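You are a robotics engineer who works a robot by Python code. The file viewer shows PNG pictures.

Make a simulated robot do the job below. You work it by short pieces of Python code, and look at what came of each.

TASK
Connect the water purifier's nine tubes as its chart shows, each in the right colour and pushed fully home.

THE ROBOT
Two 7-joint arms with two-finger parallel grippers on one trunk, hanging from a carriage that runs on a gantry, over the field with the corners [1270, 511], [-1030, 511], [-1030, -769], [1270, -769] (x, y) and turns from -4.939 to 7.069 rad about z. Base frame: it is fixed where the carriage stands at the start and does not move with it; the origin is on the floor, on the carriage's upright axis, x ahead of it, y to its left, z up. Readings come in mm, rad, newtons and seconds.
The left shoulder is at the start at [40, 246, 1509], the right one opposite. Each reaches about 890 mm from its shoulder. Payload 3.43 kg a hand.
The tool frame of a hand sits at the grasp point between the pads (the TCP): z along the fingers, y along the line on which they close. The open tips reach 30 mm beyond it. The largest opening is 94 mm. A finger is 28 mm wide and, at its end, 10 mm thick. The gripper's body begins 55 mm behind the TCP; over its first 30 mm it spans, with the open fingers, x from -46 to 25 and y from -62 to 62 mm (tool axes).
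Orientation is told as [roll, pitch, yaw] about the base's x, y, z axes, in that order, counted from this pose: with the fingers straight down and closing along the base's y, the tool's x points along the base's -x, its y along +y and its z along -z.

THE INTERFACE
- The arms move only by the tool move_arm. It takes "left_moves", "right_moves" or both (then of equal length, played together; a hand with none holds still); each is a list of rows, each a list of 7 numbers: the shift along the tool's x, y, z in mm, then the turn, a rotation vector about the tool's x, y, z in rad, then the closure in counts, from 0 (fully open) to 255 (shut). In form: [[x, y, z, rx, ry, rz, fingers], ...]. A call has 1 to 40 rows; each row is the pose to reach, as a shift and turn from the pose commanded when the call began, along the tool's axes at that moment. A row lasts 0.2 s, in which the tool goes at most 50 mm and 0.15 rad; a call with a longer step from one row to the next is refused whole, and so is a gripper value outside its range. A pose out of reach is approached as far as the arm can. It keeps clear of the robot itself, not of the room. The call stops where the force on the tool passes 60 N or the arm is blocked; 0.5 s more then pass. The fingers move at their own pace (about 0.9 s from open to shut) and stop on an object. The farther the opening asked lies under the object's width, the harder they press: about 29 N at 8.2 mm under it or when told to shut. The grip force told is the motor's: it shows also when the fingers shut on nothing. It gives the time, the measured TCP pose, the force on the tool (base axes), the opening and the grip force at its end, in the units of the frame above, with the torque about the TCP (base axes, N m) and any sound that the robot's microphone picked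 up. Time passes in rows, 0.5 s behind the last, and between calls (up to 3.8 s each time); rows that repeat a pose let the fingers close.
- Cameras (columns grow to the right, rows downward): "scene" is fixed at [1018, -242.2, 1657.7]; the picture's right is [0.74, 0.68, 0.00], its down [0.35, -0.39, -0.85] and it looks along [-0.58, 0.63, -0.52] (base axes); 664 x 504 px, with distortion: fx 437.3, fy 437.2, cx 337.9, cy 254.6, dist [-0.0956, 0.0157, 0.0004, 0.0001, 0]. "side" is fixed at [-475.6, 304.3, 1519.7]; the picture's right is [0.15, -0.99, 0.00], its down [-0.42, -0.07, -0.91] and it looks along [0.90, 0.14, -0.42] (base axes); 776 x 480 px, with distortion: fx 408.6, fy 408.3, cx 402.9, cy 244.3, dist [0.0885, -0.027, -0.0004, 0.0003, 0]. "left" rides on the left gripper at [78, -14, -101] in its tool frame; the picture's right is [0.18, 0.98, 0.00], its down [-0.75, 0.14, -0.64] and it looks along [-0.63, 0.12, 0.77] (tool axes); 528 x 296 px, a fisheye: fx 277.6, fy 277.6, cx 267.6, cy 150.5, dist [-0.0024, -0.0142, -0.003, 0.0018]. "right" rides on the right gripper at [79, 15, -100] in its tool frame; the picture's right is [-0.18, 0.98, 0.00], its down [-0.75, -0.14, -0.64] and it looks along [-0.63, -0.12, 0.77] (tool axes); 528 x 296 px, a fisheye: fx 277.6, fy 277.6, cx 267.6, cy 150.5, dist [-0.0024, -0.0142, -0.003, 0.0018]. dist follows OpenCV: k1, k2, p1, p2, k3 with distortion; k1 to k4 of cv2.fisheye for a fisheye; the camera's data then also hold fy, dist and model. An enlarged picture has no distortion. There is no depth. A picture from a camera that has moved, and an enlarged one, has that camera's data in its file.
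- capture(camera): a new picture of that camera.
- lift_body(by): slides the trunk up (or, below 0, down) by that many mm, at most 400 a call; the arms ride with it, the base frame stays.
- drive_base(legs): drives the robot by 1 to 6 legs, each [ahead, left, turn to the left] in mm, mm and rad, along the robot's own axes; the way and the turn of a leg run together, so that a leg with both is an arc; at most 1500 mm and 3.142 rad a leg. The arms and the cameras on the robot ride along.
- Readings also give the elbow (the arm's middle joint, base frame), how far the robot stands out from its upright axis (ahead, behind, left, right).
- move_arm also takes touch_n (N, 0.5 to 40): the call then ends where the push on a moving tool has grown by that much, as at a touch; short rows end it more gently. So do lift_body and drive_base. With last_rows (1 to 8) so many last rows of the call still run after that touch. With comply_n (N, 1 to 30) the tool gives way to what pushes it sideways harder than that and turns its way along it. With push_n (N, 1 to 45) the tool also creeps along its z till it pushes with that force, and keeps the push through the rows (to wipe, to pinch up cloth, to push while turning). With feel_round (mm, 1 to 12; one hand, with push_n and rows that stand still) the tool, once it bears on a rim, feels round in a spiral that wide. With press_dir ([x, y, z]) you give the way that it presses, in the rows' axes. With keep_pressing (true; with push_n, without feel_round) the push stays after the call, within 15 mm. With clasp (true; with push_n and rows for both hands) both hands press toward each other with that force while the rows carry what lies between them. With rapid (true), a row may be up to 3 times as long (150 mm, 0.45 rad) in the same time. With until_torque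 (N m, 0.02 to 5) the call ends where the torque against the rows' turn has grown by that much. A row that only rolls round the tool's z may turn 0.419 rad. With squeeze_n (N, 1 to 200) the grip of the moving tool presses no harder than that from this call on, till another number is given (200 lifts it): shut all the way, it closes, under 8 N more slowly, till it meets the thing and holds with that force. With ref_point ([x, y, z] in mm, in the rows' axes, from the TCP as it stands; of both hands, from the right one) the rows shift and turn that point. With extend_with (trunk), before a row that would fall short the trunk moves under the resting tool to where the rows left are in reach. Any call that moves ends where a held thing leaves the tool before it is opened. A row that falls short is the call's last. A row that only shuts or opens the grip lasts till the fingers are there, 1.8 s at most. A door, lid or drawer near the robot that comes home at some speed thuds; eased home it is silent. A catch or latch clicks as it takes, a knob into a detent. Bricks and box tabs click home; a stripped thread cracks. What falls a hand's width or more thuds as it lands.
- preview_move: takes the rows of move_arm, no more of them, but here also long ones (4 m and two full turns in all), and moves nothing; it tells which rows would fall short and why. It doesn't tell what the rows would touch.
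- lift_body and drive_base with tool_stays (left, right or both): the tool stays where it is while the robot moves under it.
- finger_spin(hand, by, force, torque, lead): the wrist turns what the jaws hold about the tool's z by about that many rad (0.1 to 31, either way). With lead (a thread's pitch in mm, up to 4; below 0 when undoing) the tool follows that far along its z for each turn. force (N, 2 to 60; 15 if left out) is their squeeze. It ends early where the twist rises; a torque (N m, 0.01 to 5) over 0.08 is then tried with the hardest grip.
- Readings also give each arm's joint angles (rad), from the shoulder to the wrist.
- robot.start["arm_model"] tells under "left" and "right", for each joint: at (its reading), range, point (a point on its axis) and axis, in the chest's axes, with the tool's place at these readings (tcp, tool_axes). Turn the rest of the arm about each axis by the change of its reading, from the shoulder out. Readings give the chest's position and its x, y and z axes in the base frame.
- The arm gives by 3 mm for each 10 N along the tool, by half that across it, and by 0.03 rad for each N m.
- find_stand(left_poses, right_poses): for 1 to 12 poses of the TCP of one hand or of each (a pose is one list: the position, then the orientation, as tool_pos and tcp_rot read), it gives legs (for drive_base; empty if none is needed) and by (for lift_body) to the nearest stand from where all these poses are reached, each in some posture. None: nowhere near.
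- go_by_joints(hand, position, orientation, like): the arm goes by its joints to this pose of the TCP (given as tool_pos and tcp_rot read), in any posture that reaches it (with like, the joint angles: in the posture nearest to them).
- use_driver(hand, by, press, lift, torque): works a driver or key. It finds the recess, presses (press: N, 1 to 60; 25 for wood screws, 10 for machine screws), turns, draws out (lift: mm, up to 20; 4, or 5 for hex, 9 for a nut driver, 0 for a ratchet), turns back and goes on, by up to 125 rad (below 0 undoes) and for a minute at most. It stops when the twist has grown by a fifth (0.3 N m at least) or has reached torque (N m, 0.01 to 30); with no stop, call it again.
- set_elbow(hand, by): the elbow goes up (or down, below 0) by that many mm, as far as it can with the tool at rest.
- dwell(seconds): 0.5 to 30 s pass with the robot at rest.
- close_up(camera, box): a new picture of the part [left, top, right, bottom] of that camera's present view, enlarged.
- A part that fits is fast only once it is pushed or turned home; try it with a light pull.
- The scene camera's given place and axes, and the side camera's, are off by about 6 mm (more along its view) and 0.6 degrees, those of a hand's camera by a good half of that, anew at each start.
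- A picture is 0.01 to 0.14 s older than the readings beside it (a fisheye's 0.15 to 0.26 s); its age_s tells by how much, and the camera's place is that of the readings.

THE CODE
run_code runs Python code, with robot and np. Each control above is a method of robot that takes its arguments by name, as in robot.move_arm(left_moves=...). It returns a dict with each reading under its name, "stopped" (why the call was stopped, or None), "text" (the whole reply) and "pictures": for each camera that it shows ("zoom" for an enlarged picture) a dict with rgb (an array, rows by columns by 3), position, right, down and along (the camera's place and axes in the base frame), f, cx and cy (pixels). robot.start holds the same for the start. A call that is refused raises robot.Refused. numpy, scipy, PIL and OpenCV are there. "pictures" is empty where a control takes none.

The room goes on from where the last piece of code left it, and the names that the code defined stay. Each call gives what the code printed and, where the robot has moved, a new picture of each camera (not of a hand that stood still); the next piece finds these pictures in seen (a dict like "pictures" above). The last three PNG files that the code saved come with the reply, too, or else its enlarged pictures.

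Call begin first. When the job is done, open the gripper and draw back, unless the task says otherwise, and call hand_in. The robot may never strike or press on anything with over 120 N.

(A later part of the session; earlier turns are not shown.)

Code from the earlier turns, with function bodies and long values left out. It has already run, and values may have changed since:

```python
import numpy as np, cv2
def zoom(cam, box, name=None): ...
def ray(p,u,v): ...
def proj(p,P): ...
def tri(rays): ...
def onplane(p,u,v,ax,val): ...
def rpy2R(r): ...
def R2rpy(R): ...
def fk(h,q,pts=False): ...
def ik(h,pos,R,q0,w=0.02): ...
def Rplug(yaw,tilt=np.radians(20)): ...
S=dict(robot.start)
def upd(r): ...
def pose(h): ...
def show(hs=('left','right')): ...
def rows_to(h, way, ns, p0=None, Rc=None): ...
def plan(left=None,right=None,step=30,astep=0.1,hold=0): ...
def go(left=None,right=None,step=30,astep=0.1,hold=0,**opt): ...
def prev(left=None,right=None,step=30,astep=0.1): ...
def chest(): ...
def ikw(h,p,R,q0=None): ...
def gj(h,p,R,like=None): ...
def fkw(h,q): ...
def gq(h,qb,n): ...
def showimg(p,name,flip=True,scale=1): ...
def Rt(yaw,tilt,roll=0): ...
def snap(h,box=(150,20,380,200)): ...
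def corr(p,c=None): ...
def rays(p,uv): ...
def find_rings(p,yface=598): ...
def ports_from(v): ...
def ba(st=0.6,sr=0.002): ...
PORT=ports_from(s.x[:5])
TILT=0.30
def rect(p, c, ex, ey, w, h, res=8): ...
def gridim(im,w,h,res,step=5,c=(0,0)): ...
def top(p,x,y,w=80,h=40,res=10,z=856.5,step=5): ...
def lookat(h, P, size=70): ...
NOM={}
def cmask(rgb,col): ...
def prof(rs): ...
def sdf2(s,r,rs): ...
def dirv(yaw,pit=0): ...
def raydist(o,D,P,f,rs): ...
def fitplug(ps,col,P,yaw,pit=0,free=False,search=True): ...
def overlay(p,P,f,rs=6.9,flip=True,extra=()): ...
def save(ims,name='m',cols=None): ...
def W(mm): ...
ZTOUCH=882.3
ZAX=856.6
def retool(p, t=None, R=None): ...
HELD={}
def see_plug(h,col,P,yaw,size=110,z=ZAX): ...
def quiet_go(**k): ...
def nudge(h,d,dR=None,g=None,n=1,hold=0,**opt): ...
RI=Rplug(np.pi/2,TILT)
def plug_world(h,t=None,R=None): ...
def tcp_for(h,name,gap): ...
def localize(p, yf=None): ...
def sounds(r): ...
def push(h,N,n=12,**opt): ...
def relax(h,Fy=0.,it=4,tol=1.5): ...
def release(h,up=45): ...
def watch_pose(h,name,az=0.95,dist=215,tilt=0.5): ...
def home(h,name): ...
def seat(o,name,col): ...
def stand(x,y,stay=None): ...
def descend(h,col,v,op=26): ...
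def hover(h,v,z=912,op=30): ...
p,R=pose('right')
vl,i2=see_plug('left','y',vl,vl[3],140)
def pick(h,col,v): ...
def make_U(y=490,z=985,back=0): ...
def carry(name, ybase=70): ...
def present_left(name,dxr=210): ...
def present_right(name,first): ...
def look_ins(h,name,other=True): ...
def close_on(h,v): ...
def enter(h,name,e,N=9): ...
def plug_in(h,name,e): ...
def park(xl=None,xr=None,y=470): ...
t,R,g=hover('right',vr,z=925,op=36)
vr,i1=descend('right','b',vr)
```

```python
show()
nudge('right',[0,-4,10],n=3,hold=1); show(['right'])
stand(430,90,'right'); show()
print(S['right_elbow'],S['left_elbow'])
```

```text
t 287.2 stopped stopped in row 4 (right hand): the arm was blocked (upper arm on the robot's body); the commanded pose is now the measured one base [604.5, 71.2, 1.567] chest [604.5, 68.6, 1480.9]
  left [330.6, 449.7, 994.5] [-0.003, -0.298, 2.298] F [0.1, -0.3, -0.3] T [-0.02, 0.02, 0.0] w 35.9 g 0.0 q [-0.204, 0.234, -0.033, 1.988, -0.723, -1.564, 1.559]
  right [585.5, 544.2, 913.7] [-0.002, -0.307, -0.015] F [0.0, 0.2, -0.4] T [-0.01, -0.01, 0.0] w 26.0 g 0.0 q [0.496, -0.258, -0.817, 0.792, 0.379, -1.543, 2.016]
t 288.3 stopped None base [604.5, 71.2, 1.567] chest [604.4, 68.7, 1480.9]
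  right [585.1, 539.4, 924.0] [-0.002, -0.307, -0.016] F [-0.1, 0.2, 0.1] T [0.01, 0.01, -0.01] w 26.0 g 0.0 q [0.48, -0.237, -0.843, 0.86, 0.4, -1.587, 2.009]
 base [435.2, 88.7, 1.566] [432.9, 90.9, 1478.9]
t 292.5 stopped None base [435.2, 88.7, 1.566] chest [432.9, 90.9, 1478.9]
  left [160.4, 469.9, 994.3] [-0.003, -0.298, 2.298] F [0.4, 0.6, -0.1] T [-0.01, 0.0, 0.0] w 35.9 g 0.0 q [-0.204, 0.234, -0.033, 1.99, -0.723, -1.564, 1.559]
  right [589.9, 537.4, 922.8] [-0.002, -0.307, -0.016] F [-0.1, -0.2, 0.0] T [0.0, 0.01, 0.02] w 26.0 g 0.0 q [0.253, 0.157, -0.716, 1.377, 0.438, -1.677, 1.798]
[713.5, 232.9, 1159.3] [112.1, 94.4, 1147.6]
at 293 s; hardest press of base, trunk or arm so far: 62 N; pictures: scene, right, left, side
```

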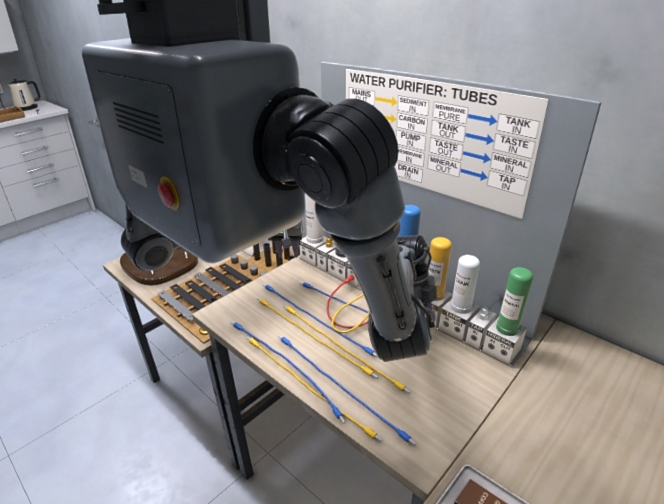

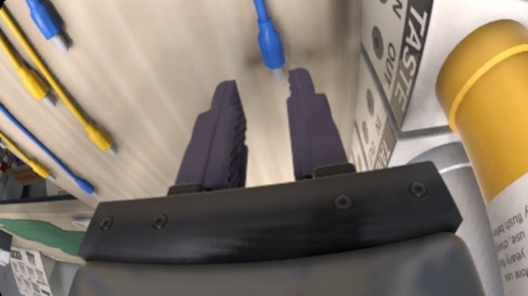

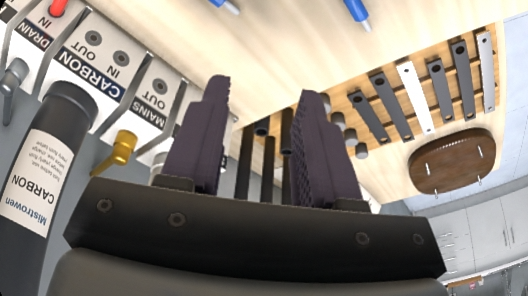

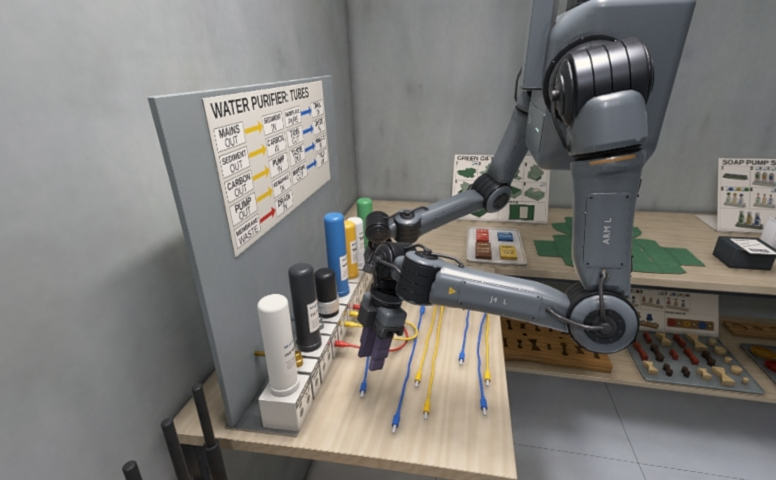

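```python
_go=go
def go(left=None,right=None,step=30,astep=0.1,hold=0,**opt):
    kw,T=plan(left,right,step,astep,hold); cx=S['chest position'][0]
    for h,ww in T.items():
        for p,R,g in ww:
            off=((p-190*R[:,2])[0]-cx)*(1 if h=='right' else -1)
            if off<55: raise RuntimeError('%s wrist only %.0f mm from the centre line'%(h,off))
    r=_go(left,right,step,astep,hold,**opt)
    for h in T:
        if S[h+'_joint angles'][1]<-0.13: print('!! shoulder in',h,S[h+'_joint angles'])
    return r
t,R,g=hover('right',vr,z=915,op=30)
go(right=(t,R,g),step=4,touch_n=4,hold=2)
vr,i0=see_plug('right','b',vr,vr[3])
vr,i1=descend('right','b',vr); close_on('right',vr)
p,R=pose('right')
go(right=[(p+[5,-3,10],R),(p+[70,-50,12],Rplug(-0.1,TILT))],step=10,hold=1); show(['right'])
c=S['chest position']; stand(c[0]+270,c[1]-20); show()
vl=np.array([521,510,ZAX,np.pi-0.05,0,6.8])
t,R,g=hover('left',vl,z=935,op=50)
go(left=[(t+[0,-10,50],R,g),(t,R,g)],step=15,hold=2)
vl,i2=see_plug('left','b',vl,vl[3],150)
save([i1,i2]); show()
```

```text
plug right [608.42 544.45 856.6    0.01   0.     6.36] rms 0.27 n 200
 touch right [584.8 545.3 882.9] F [-1.7, 0.1, 0.2] stop True
 plug right [607.62 544.62 857.2    0.01   0.     6.25] rms 0.29 n 223
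 rel fwd 22.8 lat -0.9 dyaw -0.004
 grip right 12.2 29.4 [-0.5, 0.6, -0.6]
t 302.6 stopped None base [435.1, 88.7, 1.566] chest [432.8, 91.1, 1478.9]
  right [653.0, 493.0, 896.3] [-0.002, -0.3, -0.097] F [0.3, -0.4, 0.0] T [-0.04, -0.05, -0.03] w 12.2 g 29.2 q [0.091, 0.243, -0.606, 1.478, 0.487, -1.611, 1.754]
 base [703.4, 67.7, 1.565] [702.2, 70.0, 1480.7]
t 304.9 stopped None base [703.4, 67.7, 1.565] chest [702.2, 70.0, 1480.7]
  left [430.1, 450.3, 994.9] [-0.004, -0.298, 2.301] F [-0.5, 0.4, 0.6] T [-0.01, 0.01, -0.02] w 35.9 g 0.0 q [-0.204, 0.234, -0.033, 1.99, -0.723, -1.564, 1.559]
  right [923.6, 473.6, 894.9] [-0.002, -0.3, -0.104] F [0.3, 1.0, 0.3] T [0.02, 0.0, 0.01] w 12.2 g 29.0 q [0.093, 0.241, -0.604, 1.475, 0.489, -1.611, 1.758]
 plug left [524.78 509.21 856.6    3.07   0.     6.33] rms 0.31 n 147
t 308.2 stopped None base [703.9, 67.7, 1.565] chest [702.6, 70.0, 1480.7]
  left [545.7, 509.4, 935.1] [0.0, -0.301, 3.091] F [0.1, 0.1, -0.3] T [0.0, -0.01, 0.01] w 49.7 g 0.1 q [0.188, 0.168, -0.532, 1.48, -0.264, -1.698, 2.278]
  right [923.8, 473.7, 894.9] [-0.002, -0.3, -0.104] F [0.5, -0.5, 0.5] T [0.03, -0.01, 0.01] w 12.2 g 29.0 q [0.093, 0.241, -0.604, 1.475, 0.489, -1.611, 1.759]
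at 308 s; hardest press of base, trunk or arm so far: 62 N; pictures: scene, right, left, side, m.png
```

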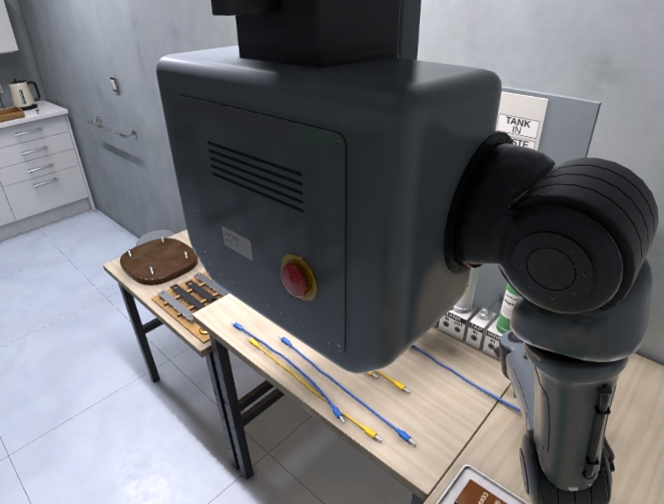

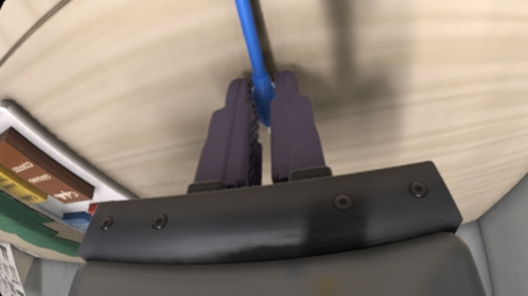

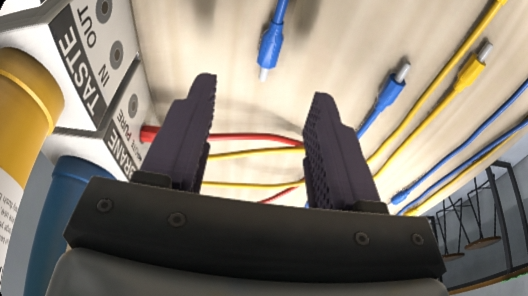

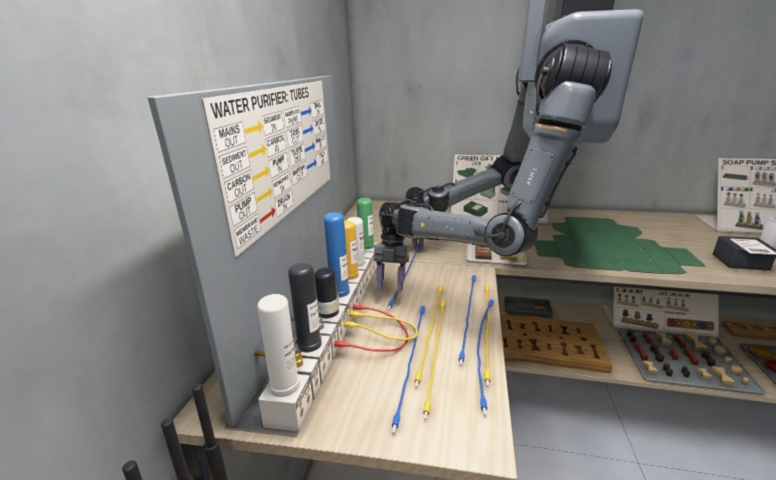

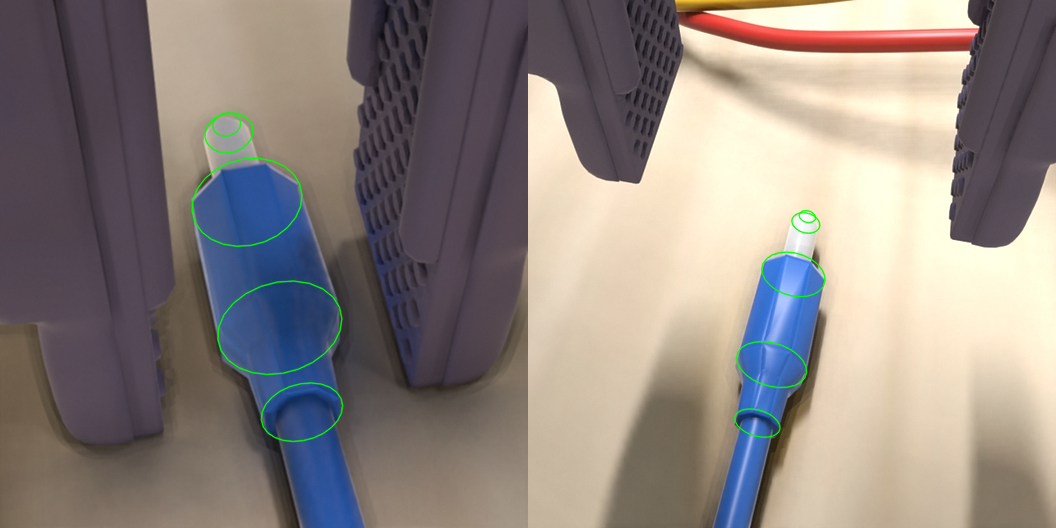

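```python
ps=robot.start['pictures']['side']; pc=robot.start['pictures']['scene']
print('sign foot',onplane(ps,451,219,2,850),onplane(ps,548,223,2,850))
print('leg tops',tri([ray(ps,198,388),ray(pc,295,190)]),tri([ray(ps,167,422),ray(pc,282,185)]),tri([ray(ps,130,464),ray(pc,270,180)]))
i1=pick('left','b',vl)
make_U(); show()
save([i1])
```

```text
sign foot [1249.78  355.91  850.  ] [1263.64  -59.78  850.  ]
leg tops (array([ -41.5 ,  689.81, 1053.74]), [2.673911550839674, 2.6739115508396223]) (array([-107.47,  689.28, 1055.7 ]), [0.9367592516323398, 0.9367592516324824]) (array([-171.89,  688.3 , 1058.13]), [0.4145186436964071, 0.4145186436964918])
 plug left [524.14 509.1  856.6    3.08   0.     6.4 ] rms 0.29 n 205
 touch left [546.7 507.8 883.6] F [0.7, 0.4, 0.3] stop True
 plug left [523.59 508.6  857.9    3.08   0.     6.31] rms 0.36 n 219
 rel fwd 23.1 lat 0.7 dyaw -0.004
 grip left 12.2 29.1 [-0.8, 0.9, 0.9]
t 320.3 stopped None base [703.6, 68.7, 1.57] chest [703.4, 69.8, 1482.2]
  left [629.2, 489.3, 985.3] [0.0, -0.294, 1.573] F [-0.4, -0.3, 0.1] T [0.03, 0.01, 0.02] w 12.2 g 29.3 q [0.126, 0.202, -0.536, 1.749, -0.874, -1.461, 1.436]
  right [843.6, 489.3, 984.1] [-0.004, -0.301, 1.57] F [-0.1, 0.2, -0.2] T [-0.03, 0.03, 0.03] w 12.2 g 29.0 q [-0.079, 0.204, -0.403, 1.873, -0.199, -1.443, 0.644]
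at 320 s; hardest press of base, trunk or arm so far: 62 N; pictures: scene, right, left, side, m.png
```

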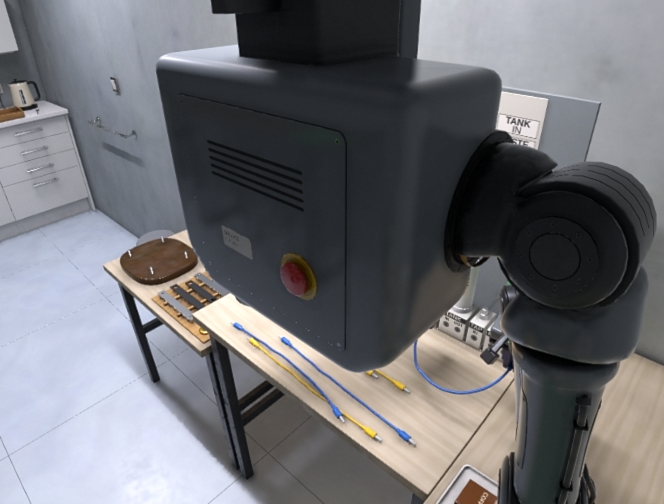

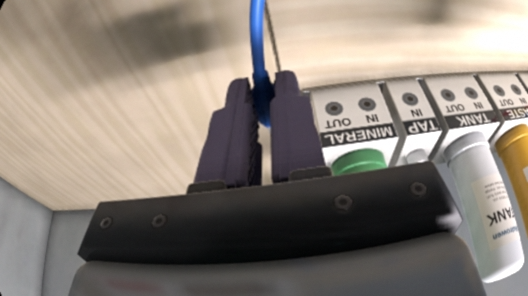

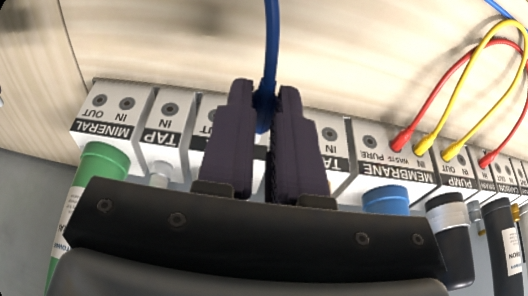

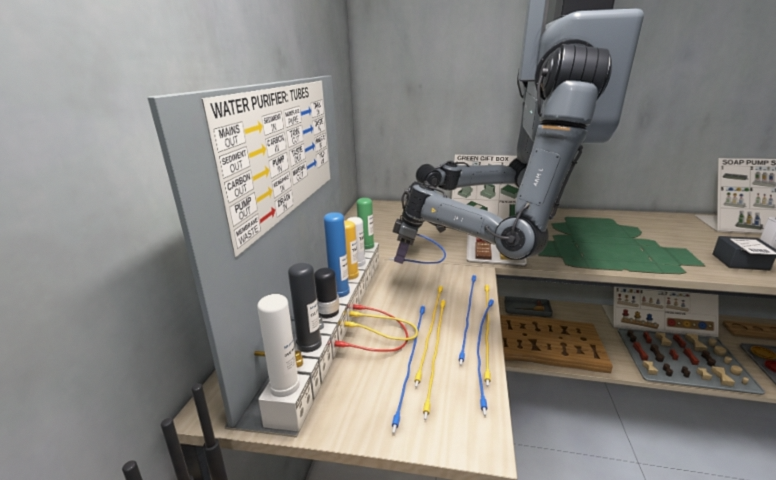

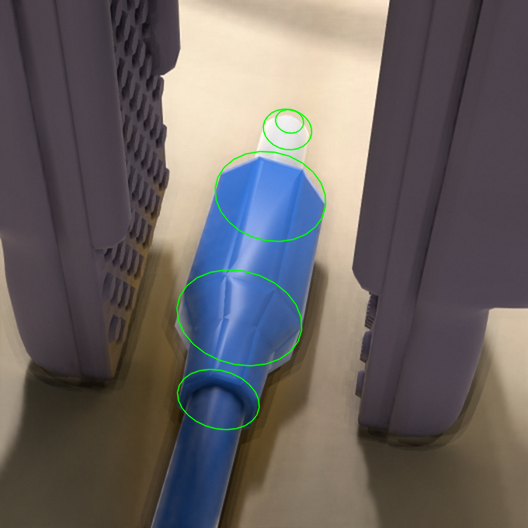

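```python
def present_left(name,dxr=210):
    t,R=tcp_for('left',name,6); x=PORT[name][0]
    go(left=[((t[0],t[1]-12,960),R),(t-[0,8,0],R),(t,R)],right=[((x+dxr,520,975),RI),((x+dxr,520,955),Rplug(np.pi/2+0.15,TILT)),((x+dxr,525,955),Rplug(np.pi/2+0.15,TILT))],step=10,hold=3)
    return refine('left',name)
def refine(h,name):
    e,ims=look_ins(h,name,other=False)
    if np.hypot(e[0],e[2])>0.7: nudge(h,[-e[0],0,-e[2]],hold=3)
    return look_ins(h,name)
def present_right(name):
    t,R=tcp_for('right',name,6); w=watch_pose('left',name)
    pl,Rl=pose('left')
    go(left=((pl[0]-5,pl[1]-50,990),Rl,W(50)),step=20)
    stand(PORT[name][0]-85,S['chest position'][1],'right')
    go(left=(w[0]+[-10,0,10],w[1],W(70)),step=20,astep=0.12)
    go(left=[w,w,w],right=[((t[0],t[1]-12,960),R),(t-[0,8,0],R),(t,R)],step=10,hold=3)
    return refine('right',name)
stand(800,70)
e,ims=present_left('TAP'); save(ims); show()
```

```text
base [800.6, 64.2, 1.567] [799.0, 69.2, 1481.0]
  loc left ['TANK_IN', 'MIN_IN', 'MIN_OUT'] [ 1.13 -0.38  0.37] res 0.23499419107136532
 tip-port [ 3.15 -5.4  -0.91]
  loc left ['TANK_IN', 'MIN_IN'] [ 1.14 -0.21  0.79] res 0.14393013558793655
 tip-port [ 0.06 -5.03  0.31]
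  loc right ['MIN_OUT', 'MIN_IN', 'TAP'] [ 1.43 -0.65 -0.36] res 0.2763230884376071
t 326.0 stopped None base [801.0, 64.2, 1.567] chest [799.2, 69.6, 1481.4]
  left [709.1, 554.9, 911.4] [-0.002, -0.3, 1.568] F [0.0, -0.2, -0.3] T [0.01, 0.0, 0.03] w 12.2 g 29.3 q [0.351, 0.279, -0.773, 1.377, -0.599, -1.148, 1.34]
  right [920.8, 524.1, 956.4] [-0.002, -0.299, 1.724] F [-0.2, -0.5, -0.2] T [-0.01, 0.01, 0.01] w 12.2 g 28.9 q [0.01, 0.145, -0.379, 1.688, -0.288, -1.342, 0.539]
at 326 s; hardest press of base, trunk or arm so far: 62 N; pictures: scene, right, left, side, m.png
```

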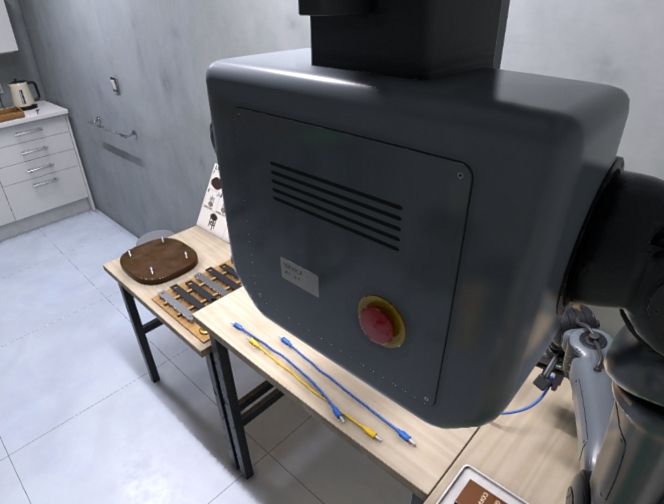

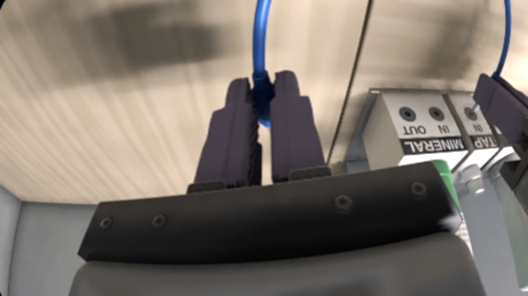

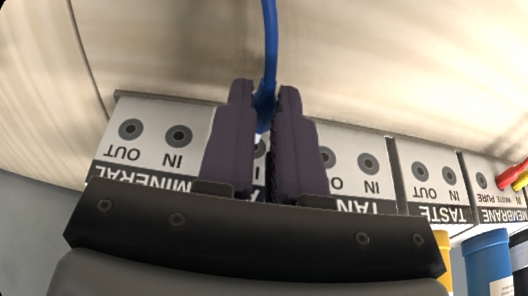

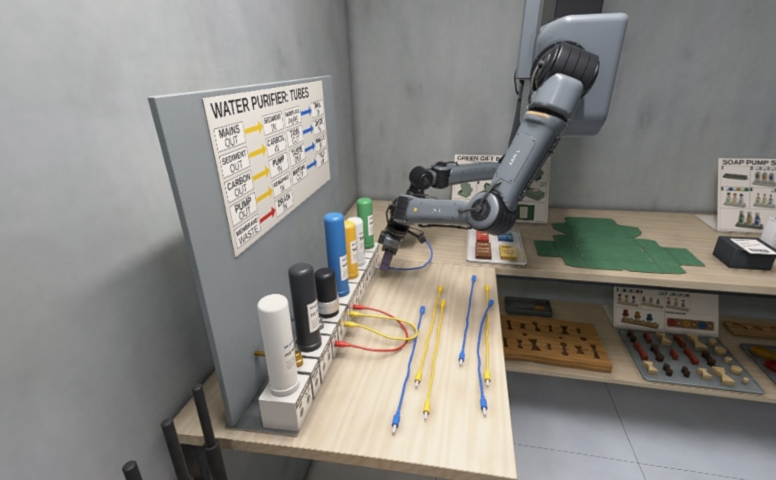

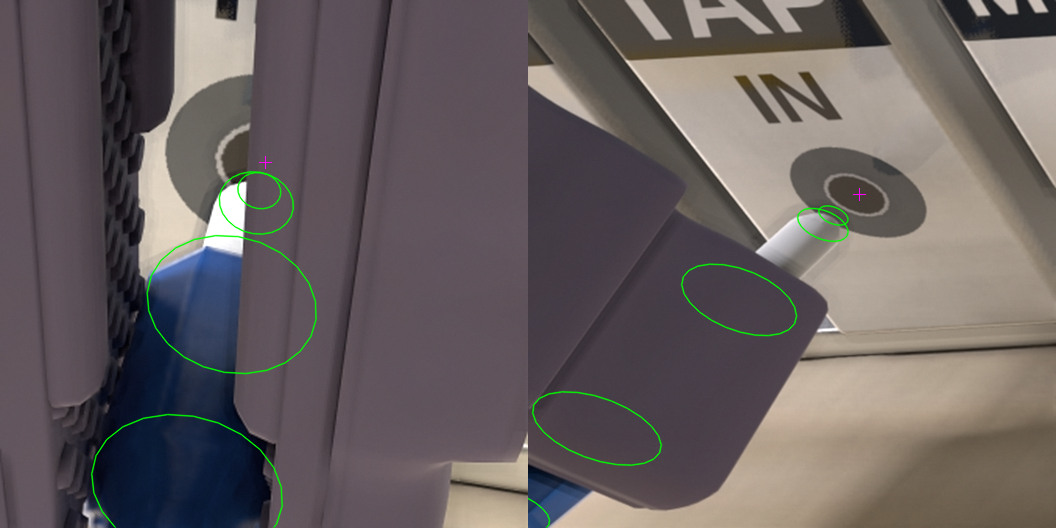

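```python
plug_in('left','TAP',np.array([-0.2,-5.8,-0.2]))
e,ims=present_right('MIN_OUT')
save([seat('left','TAP','b')]+ims); show()
```

```text
entered 9.2 F [1.2, -2.2, -1.2] ['hardest press of base, trunk or arm so far: 62 N', 'stops so far: 1']
 push 20 ['heard: snap', 'hardest press of base, trunk or arm so far: 62 N', 'stops so far: 1'] F [0.1, -20.1, 6.8] T [-0.24, -0.02, 0.06] w 12.3
 front-port [-1.67  0.43  0.09] snap True rot [0.002, -0.287, 1.564]
 relax 4.5 [708.6 577.  911.8] [0.3, 3.0, -1.5]
 moved under pull -0.3
 relax 0 [708.7 577.  911.8] [-1.0, 2.2, -0.9]
 open 20.3 [0.1, 0.0, 0.6]
 base [707.9, 72.0, 1.569] [706.1, 69.5, 1480.8]
  no rings
 tip-port [-0.98 -5.56 -0.78]
  no rings
 tip-port [-1.   -4.33  0.97]
  loc left ['MIN_IN'] [-1.4   1.41  0.2 ] res 0.09368944003483648
  loc left ['MIN_IN'] [-1.42  1.47  0.26] res 0.16584468636341398
 seat TAP [0.53 0.97 0.  ] rms 0.24
t 351.7 stopped None base [707.8, 72.0, 1.569] chest [706.1, 69.5, 1480.8]
  left [652.0, 464.7, 979.9] [0.0, -0.499, 0.627] F [1.0, -0.1, 0.2] T [0.0, 0.01, 0.03] w 94.2 g 0.2 q [0.19, 0.482, -0.707, 1.82, -0.901, -0.857, 0.806]
  right [791.2, 555.9, 913.0] [0.001, -0.301, 1.573] F [-0.3, -0.4, 0.2] T [-0.02, -0.03, -0.01] w 12.2 g 29.2 q [0.171, 0.117, -0.567, 1.414, -0.093, -1.239, 0.661]
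at 352 s; hardest press of base, trunk or arm so far: 62 N; pictures: scene, right, left, side, m.png
```

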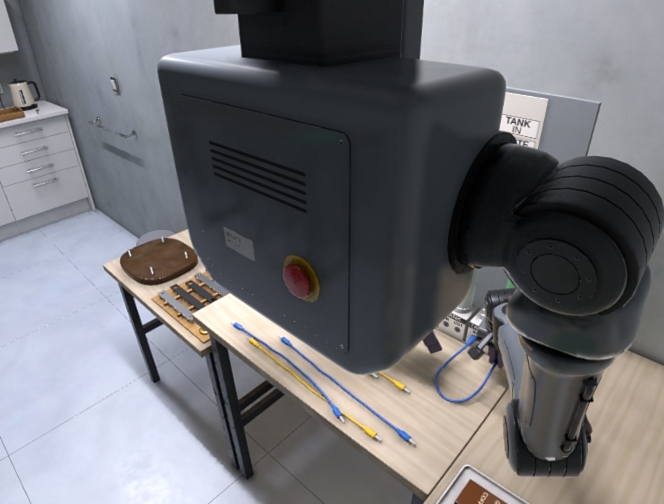

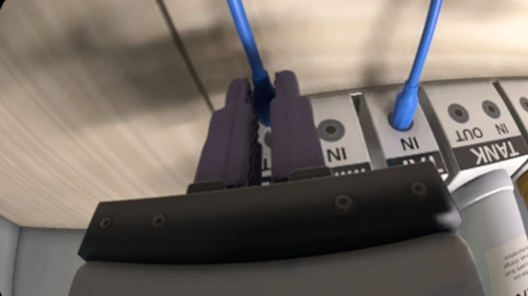

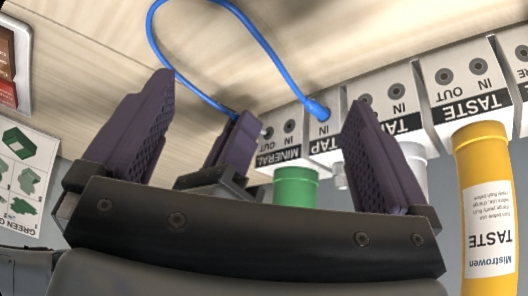

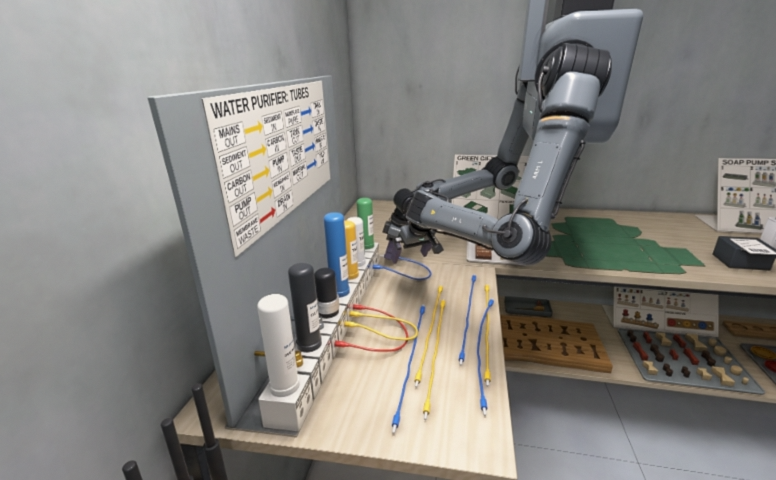

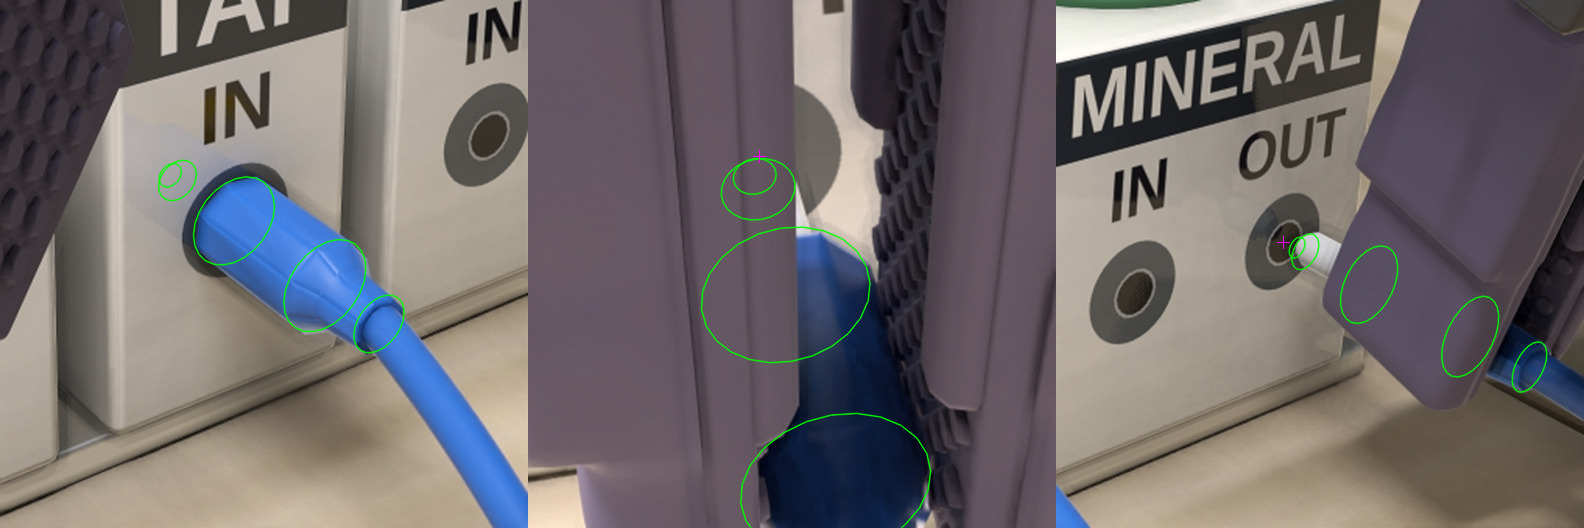

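```python
def sounds(r):
    return [l for l in r['text'].split('\n') if not any(l.startswith(k) for k in ('time_s','left_','right_','trunk','robot x','stands','chest','left joints','right joints','hardest','stops so'))]
plug_in('right','MIN_OUT',np.array([-0.7,-5.5,0.4]))
i0=seat('left','MIN_OUT','b')
def park(y=460):
    c=S['chest position']
    go(left=((c[0]-170,y,995),RI,W(36)),right=((c[0]+170,y,995),RI,W(36)),step=20,astep=0.12)
def approach(vl,vr,col,ybase=None):
    # both hands hover over the ends of one tube
    park(); ym=(vl[1]+vr[1])/2
    stand((vl[0]+vr[0])/2,min(70,ym-420) if ybase is None else ybase)
    (tl,Rl,g),(tr,Rr,g)=hover('left',vl,z=935,op=46),hover('right',vr,z=935,op=46)
    go(left=[(tl+[0,0,55],Rl,g),(tl,Rl,g)],right=[(tr+[0,0,55],Rr,g),(tr,Rr,g)],step=18,astep=0.1,hold=2)
    vl,i1=see_plug('left',col,vl,vl[3],140); vr,i2=see_plug('right',col,vr,vr[3],140)
    return vl,vr,[i1,i2]
def V(x,y,yaw): return np.array([x,y,ZAX,yaw,0,6.8])
vl,vr,ims=approach(V(106,419,np.pi),V(530,412,0),'b')
save([i0]+ims); show()
```

```text
entered 6.4 F [-4.3, -2.9, 1.2] []
 push 20 ['heard: snap'] F [-0.9, -19.6, 9.1] T [-0.26, 0.08, 0.03] w 12.2
 front-port [ 0.21 -0.86 -1.03] snap True rot [-0.001, -0.282, 1.577]
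 relax 4.5 [790.9 576.3 911.5] [-1.5, 4.0, -1.7]
 moved under pull -0.4
 relax 0 [790.8 576.4 911.5] [0.2, -0.1, 0.8]
 open 20.3 [-0.3, -0.2, -0.1]
  loc left ['MIN_IN'] [-0.57  1.31  1.16] res 0.11426279528842542
 seat MIN_OUT [0.45 0.71 0.  ] rms 0.22
 base [318.2, -3.9, 1.567] [317.2, -4.0, 1479.9]
 plug left [108.3  419.66 856.6    3.13   0.     6.29] rms 0.32 n 153
 plug right [533.83 409.81 856.6   -0.03   0.     6.33] rms 0.31 n 150
t 377.6 stopped None base [317.8, -4.0, 1.567] chest [316.9, -4.0, 1480.2]
  left [131.0, 420.3, 933.7] [0.004, -0.299, 3.143] F [0.9, 1.0, 0.0] T [0.01, 0.01, -0.01] w 45.8 g 0.0 q [0.113, 0.188, -0.421, 1.546, -0.41, -1.709, 2.384]
  right [507.0, 411.9, 933.9] [0.0, -0.305, -0.001] F [-0.5, 1.2, 0.3] T [0.03, 0.0, 0.0] w 46.2 g 0.1 q [0.164, 0.262, -0.719, 1.55, 0.501, -1.71, 1.735]
at 378 s; hardest press of base, trunk or arm so far: 62 N; pictures: scene, right, left, side, m.png
```

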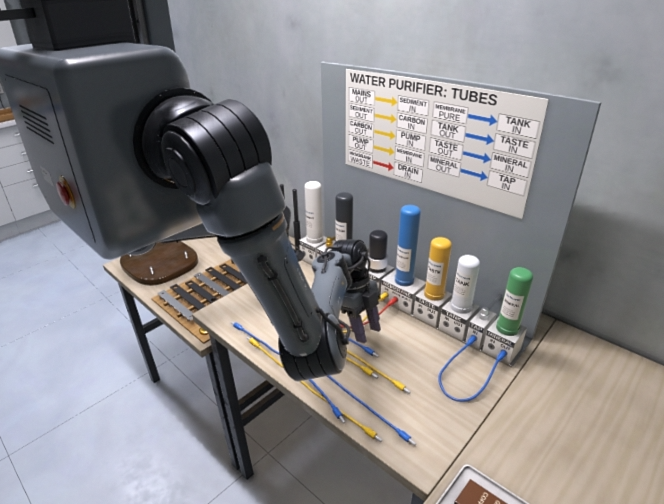

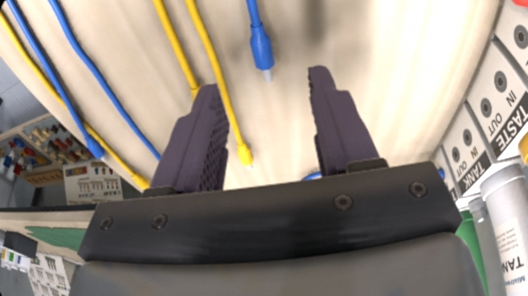

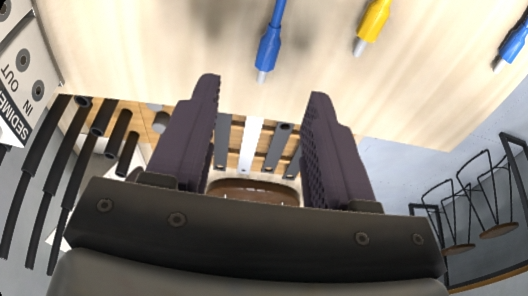

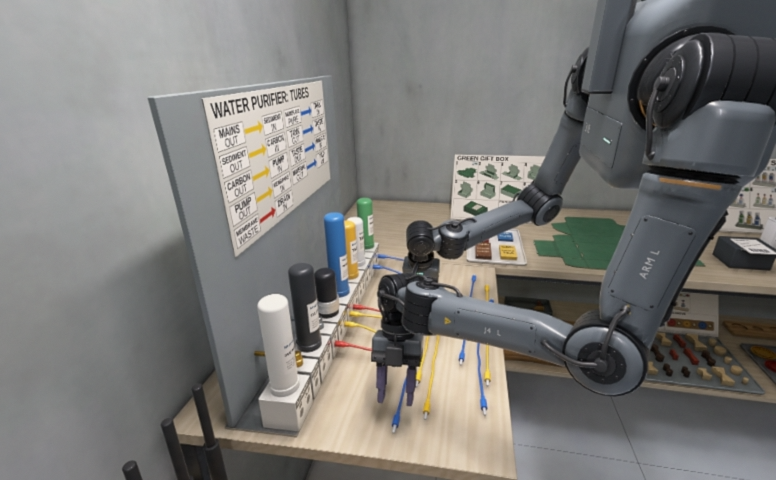

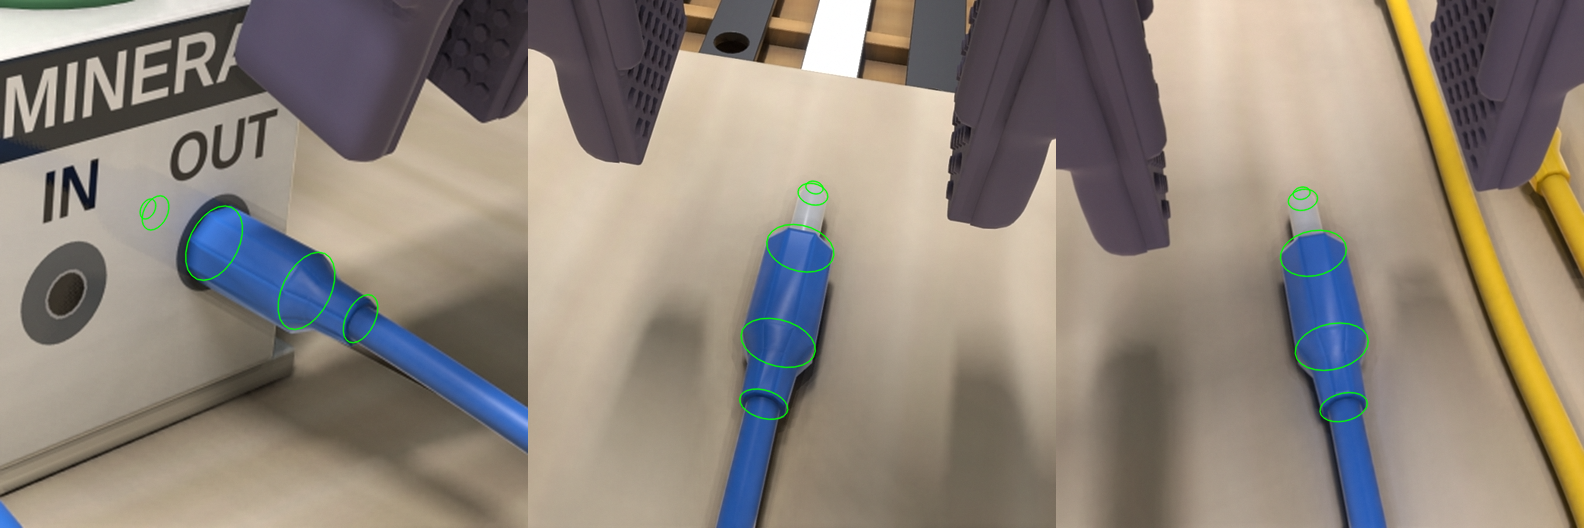

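```python
def make_U(y=490,z=985,back=0):
    (pl,Rl),(pr,Rr)=pose('left'),pose('right')
    u=pr-pl; u[2]=0; u/=np.linalg.norm(u); c=(pl+pr)/2
    def at(p,zz): return np.array([p[0],p[1],zz])
    zl=891 if back else 900
    L=[(at(pl+u*1,zl),Rl)]; Q=[(at(pr-u*1,zl),Rr)]
    if back: L.append((at(pl+u*1-[0,back,0],zl+2),Rl)); Q.append((at(pr-u*1-[0,back,0],zl+2),Rr))
    ym=min(c[1]-back,y)
    L+=[((c[0]-176,ym,z-20),Rplug(np.pi-0.1,TILT)),((c[0]-150,ym,z),Rplug(2.36,TILT)),((c[0]-108,ym,z),RI)]
    Q+=[((c[0]+176,ym,z-20),Rplug(0.1,TILT)),((c[0]+150,ym,z),Rplug(0.78,TILT)),((c[0]+108,ym,z),RI)]
    go(left=L,right=Q,step=14,astep=0.09)
i1=pick('left','b',vl)
i2=pick('right','b',vr)
make_U(back=28); show()
save([i1,i2])
```

```text
plug left [107.83 418.43 856.6    3.13   0.     6.29] rms 0.30 n 201
 touch left [131.8 419.  884.9] F [0.4, 0.7, -0.6] stop True
Traceback (most recent call last):
  File "code62", line 13, in <module>
    i1=pick('left','b',vl)
  File "code44", line 5, in pick
    v,i1=descend(h,col,v); close_on(h,v); return i1
         ~~~~~~~^^^^^^^^^
  File "code41", line 15, in descend
    if abs(p[2]-ZTOUCH)>2.2: raise RuntimeError('odd touch height')
                             ^^^^^^^^^^^^^^^^^^^^^^^^^^^^^^^^^^^^^^
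RuntimeError: odd touch height
at 383 s; hardest press of base, trunk or arm so far: 62 N; pictures: scene, left, side, 390_zoom.png
```

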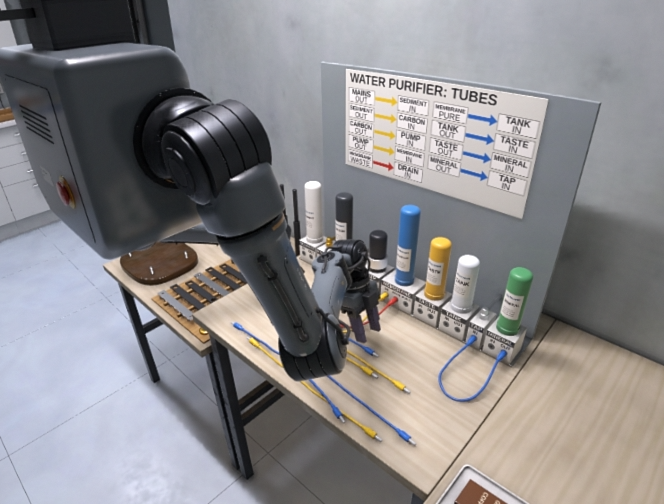

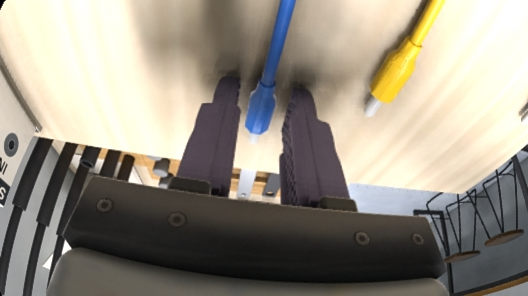

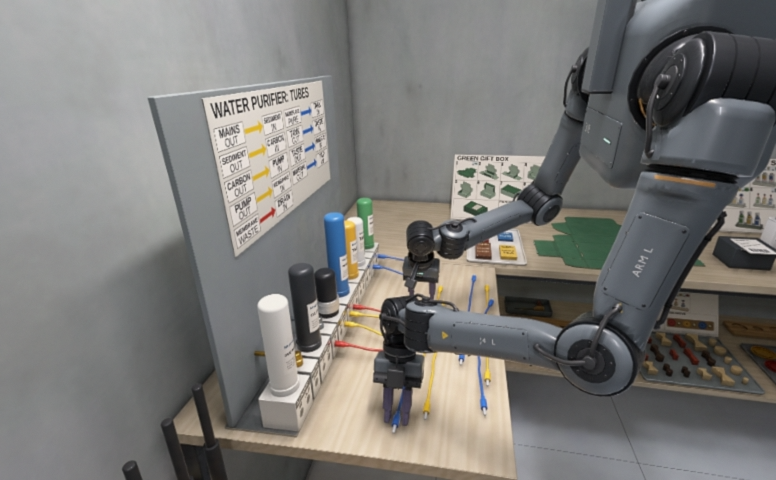

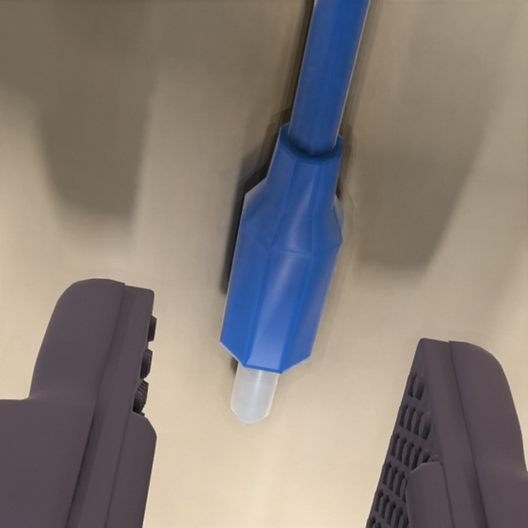

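```python
def settle(h):
    for i in range(5):
        nudge(h,[0,0,-0.7],hold=3); Fz=S[h+'_ft_force'][2]
        if Fz>1.5: break
    print(' settle',h,i+1,pose(h)[0],Fz); return Fz
def descend(h,col,v,op=26,skip=False):
    t,R,g=hover(h,v,op=op)
    if not skip:
        r=quiet_go(**{h:((t[0],t[1],889),R,g)},step=4,hold=1,touch_n=4)
        if r['stopped']: raise RuntimeError('early touch %s %s'%(pose(h)[0],r['stopped']))
        r=quiet_go(**{h:((t[0],t[1],878),R)},step=1.0,touch_n=3)
    Fz=settle(h); p,Rm=pose(h)
    if abs(p[2]-ZTOUCH)>2.6: raise RuntimeError('odd touch height')
    v2,im=see_plug(h,col,v,v[3],z=p[2]-ZTOUCH+ZAX)
    f=dirv(v2[3]); l=np.array([-f[1],f[0],0]); d=v2[:3]-p
    ya=np.arctan2(-Rm[1,0],-Rm[0,0])
    print(' rel fwd %.1f lat %.1f dyaw %.3f'%(d@f,d@l,(v2[3]-ya+np.pi)%(2*np.pi)-np.pi))
    HELD[h]={'fwd':float(d@f),'dz':ZAX-ZTOUCH,'lat':float(d@l)}
    nudge(h,[0,0,float(np.clip(Fz/5,0,1))])
    return v2,im
vl,i1=descend('left','b',vl,skip=True); close_on('left',vl)
i2=pick('right','b',vr)
make_U(back=28); show()
save([i1,i2])
```

```text
settle left 1 [131.8 419.1 884.9] 2.7
Traceback (most recent call last):
  File "code63", line 22, in <module>
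    vl,i1=descend('left','b',vl,skip=True); close_on('left',vl)
          ~~~~~~~^^^^^^^^^^^^^^^^^^^^^^^^^
  File "code63", line 14, in descend
    if abs(p[2]-ZTOUCH)>2.6: raise RuntimeError('odd touch height')
                             ^^^^^^^^^^^^^^^^^^^^^^^^^^^^^^^^^^^^^^
RuntimeError: odd touch height
at 384 s; hardest press of base, trunk or arm so far: 62 N; pictures: scene, side
```

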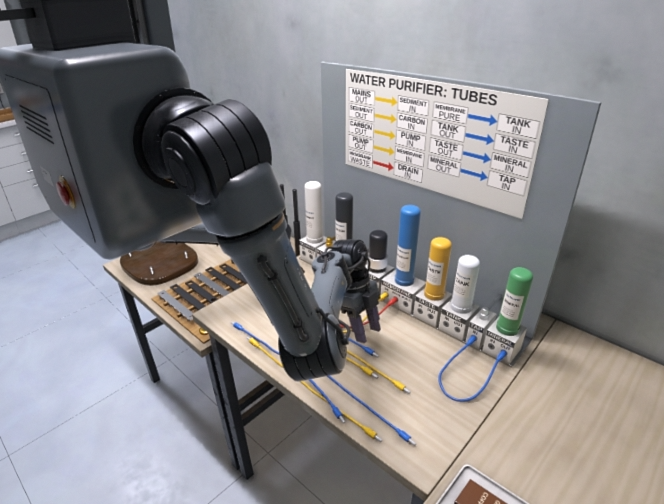

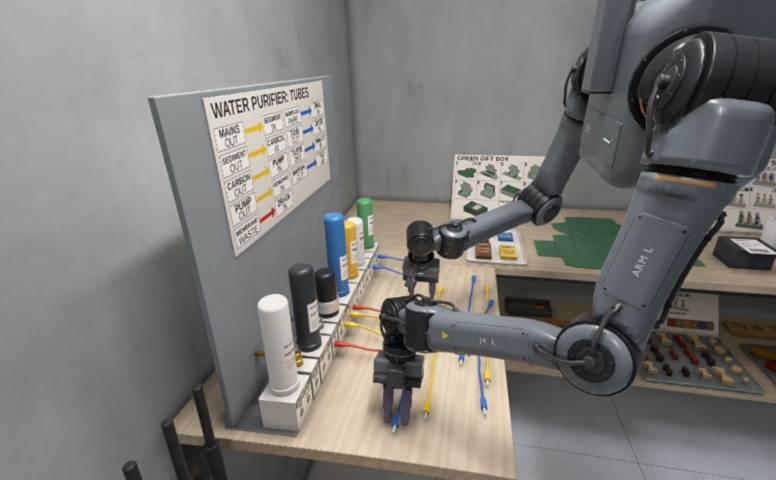

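```python
print('fk',fkw('left',np.array(S['left_joint angles']))[0],pose('left')[0],S['left_tcp_rot'])
p=lookat('left',vl[:3]+[15,0,0],120); t,R=pose('left'); print('from cam',p['position']-R@NOM['left'][0])
v,im=see_plug('left','b',vl,vl[3],z=t[2]-ZTOUCH+ZAX)
save([im,zoom('side',[370,380,430,440])['rgb']])
```

```text
fk [130.91 418.86 881.68] [131.8 419.1 884.9] [-0.002, -0.293, 3.126]
from cam [131.28 419.81 882.81]
 plug left [108.23 419.89 859.2    3.12   0.     6.19] rms 0.36 n 227
at 384 s; hardest press of base, trunk or arm so far: 62 N; pictures: m.png
```

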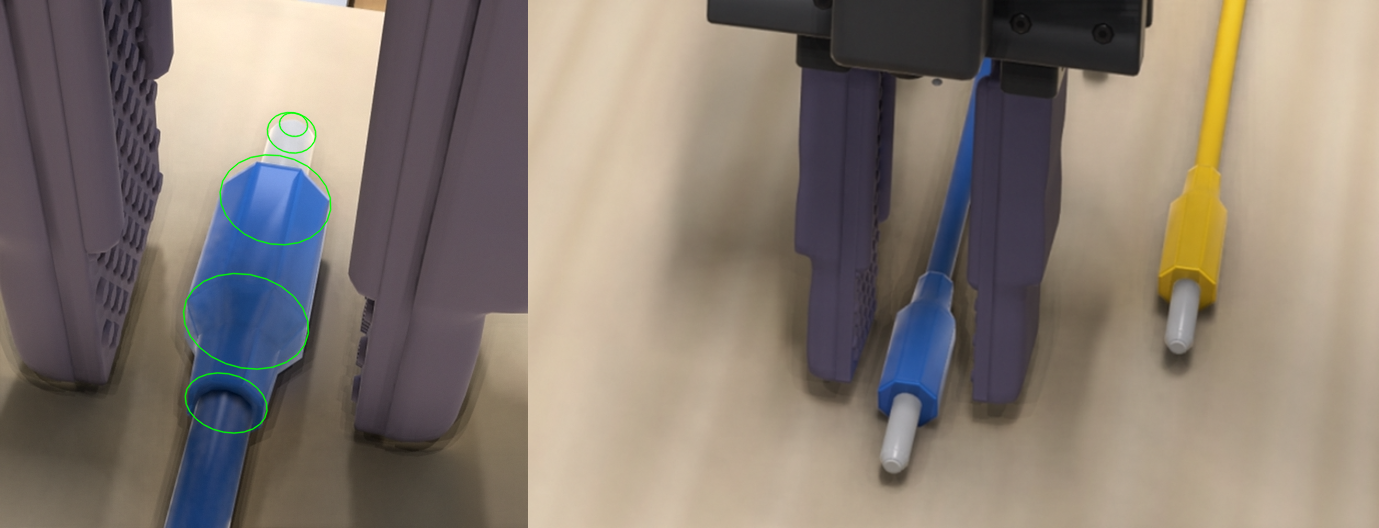

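```python
def descend(h,col,v,op=26,skip=False):
    t,R,g=hover(h,v,op=op)
    if not skip:
        r=quiet_go(**{h:((t[0],t[1],889),R,g)},step=4,hold=1,touch_n=4)
        if r['stopped']: raise RuntimeError('early touch %s %s'%(pose(h)[0],r['stopped']))
        r=quiet_go(**{h:((t[0],t[1],878),R)},step=1.0,touch_n=3)
        Fz=settle(h)
    else: Fz=S[h+'_ft_force'][2]
    p,Rm=pose(h); zf=fkw(h,np.array(S[h+'_joint angles']))[0][2]
    if abs((p[2]+zf)/2-ZTOUCH)>2.6: raise RuntimeError('odd touch height')
    v2,im=see_plug(h,col,v,v[3],z=p[2]-ZTOUCH+ZAX)
    f=dirv(v2[3]); l=np.array([-f[1],f[0],0]); d=v2[:3]-p
    ya=np.arctan2(-Rm[1,0],-Rm[0,0])
    print(' rel fwd %.1f lat %.1f dyaw %.3f'%(d@f,d@l,(v2[3]-ya+np.pi)%(2*np.pi)-np.pi))
    HELD[h]={'fwd':float(d@f),'dz':ZAX-ZTOUCH,'lat':float(d@l)}
    nudge(h,[0,0,float(np.clip(Fz/5,0,1))])
    return v2,im
vl,i1=descend('left','b',vl,skip=True); close_on('left',vl)
i2=pick('right','b',vr)
make_U(back=28); show()
save([i1,i2])
```

```text
plug left [108.41 419.9  859.2    3.12   0.     6.2 ] rms 0.34 n 219
 rel fwd 23.4 lat -0.4 dyaw -0.004
 grip left 12.3 29.0 [0.8, -0.5, 0.5]
!! off right [-3.04  0.81  1.8 ] 0.007
 plug right [532.15 411.22 856.6   -0.03   0.     6.37] rms 0.24 n 204
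 settle right 2 [509.4 411.3 883.2] 3.1
 plug right [532.46 410.34 857.5   -0.03   0.     6.23] rms 0.33 n 222
 rel fwd 23.1 lat -0.3 dyaw 0.003
 grip right 12.2 28.6 [1.3, 1.3, 2.4]
t 400.8 stopped None base [317.8, -4.0, 1.567] chest [317.1, -4.2, 1480.0]
  left [214.0, 386.0, 985.2] [0.002, -0.3, 1.573] F [0.5, 1.0, 0.1] T [0.02, -0.01, 0.06] w 12.3 g 29.1 q [0.042, 0.278, -0.487, 1.859, -1.018, -1.442, 1.567]
  right [429.5, 387.2, 985.7] [0.0, -0.291, 1.57] F [0.4, -0.5, 0.0] T [-0.02, -0.01, -0.01] w 12.2 g 29.2 q [-0.079, 0.248, -0.548, 1.913, -0.086, -1.47, 0.674]
at 401 s; hardest press of base, trunk or arm so far: 62 N; pictures: scene, right, left, side, m.png
```

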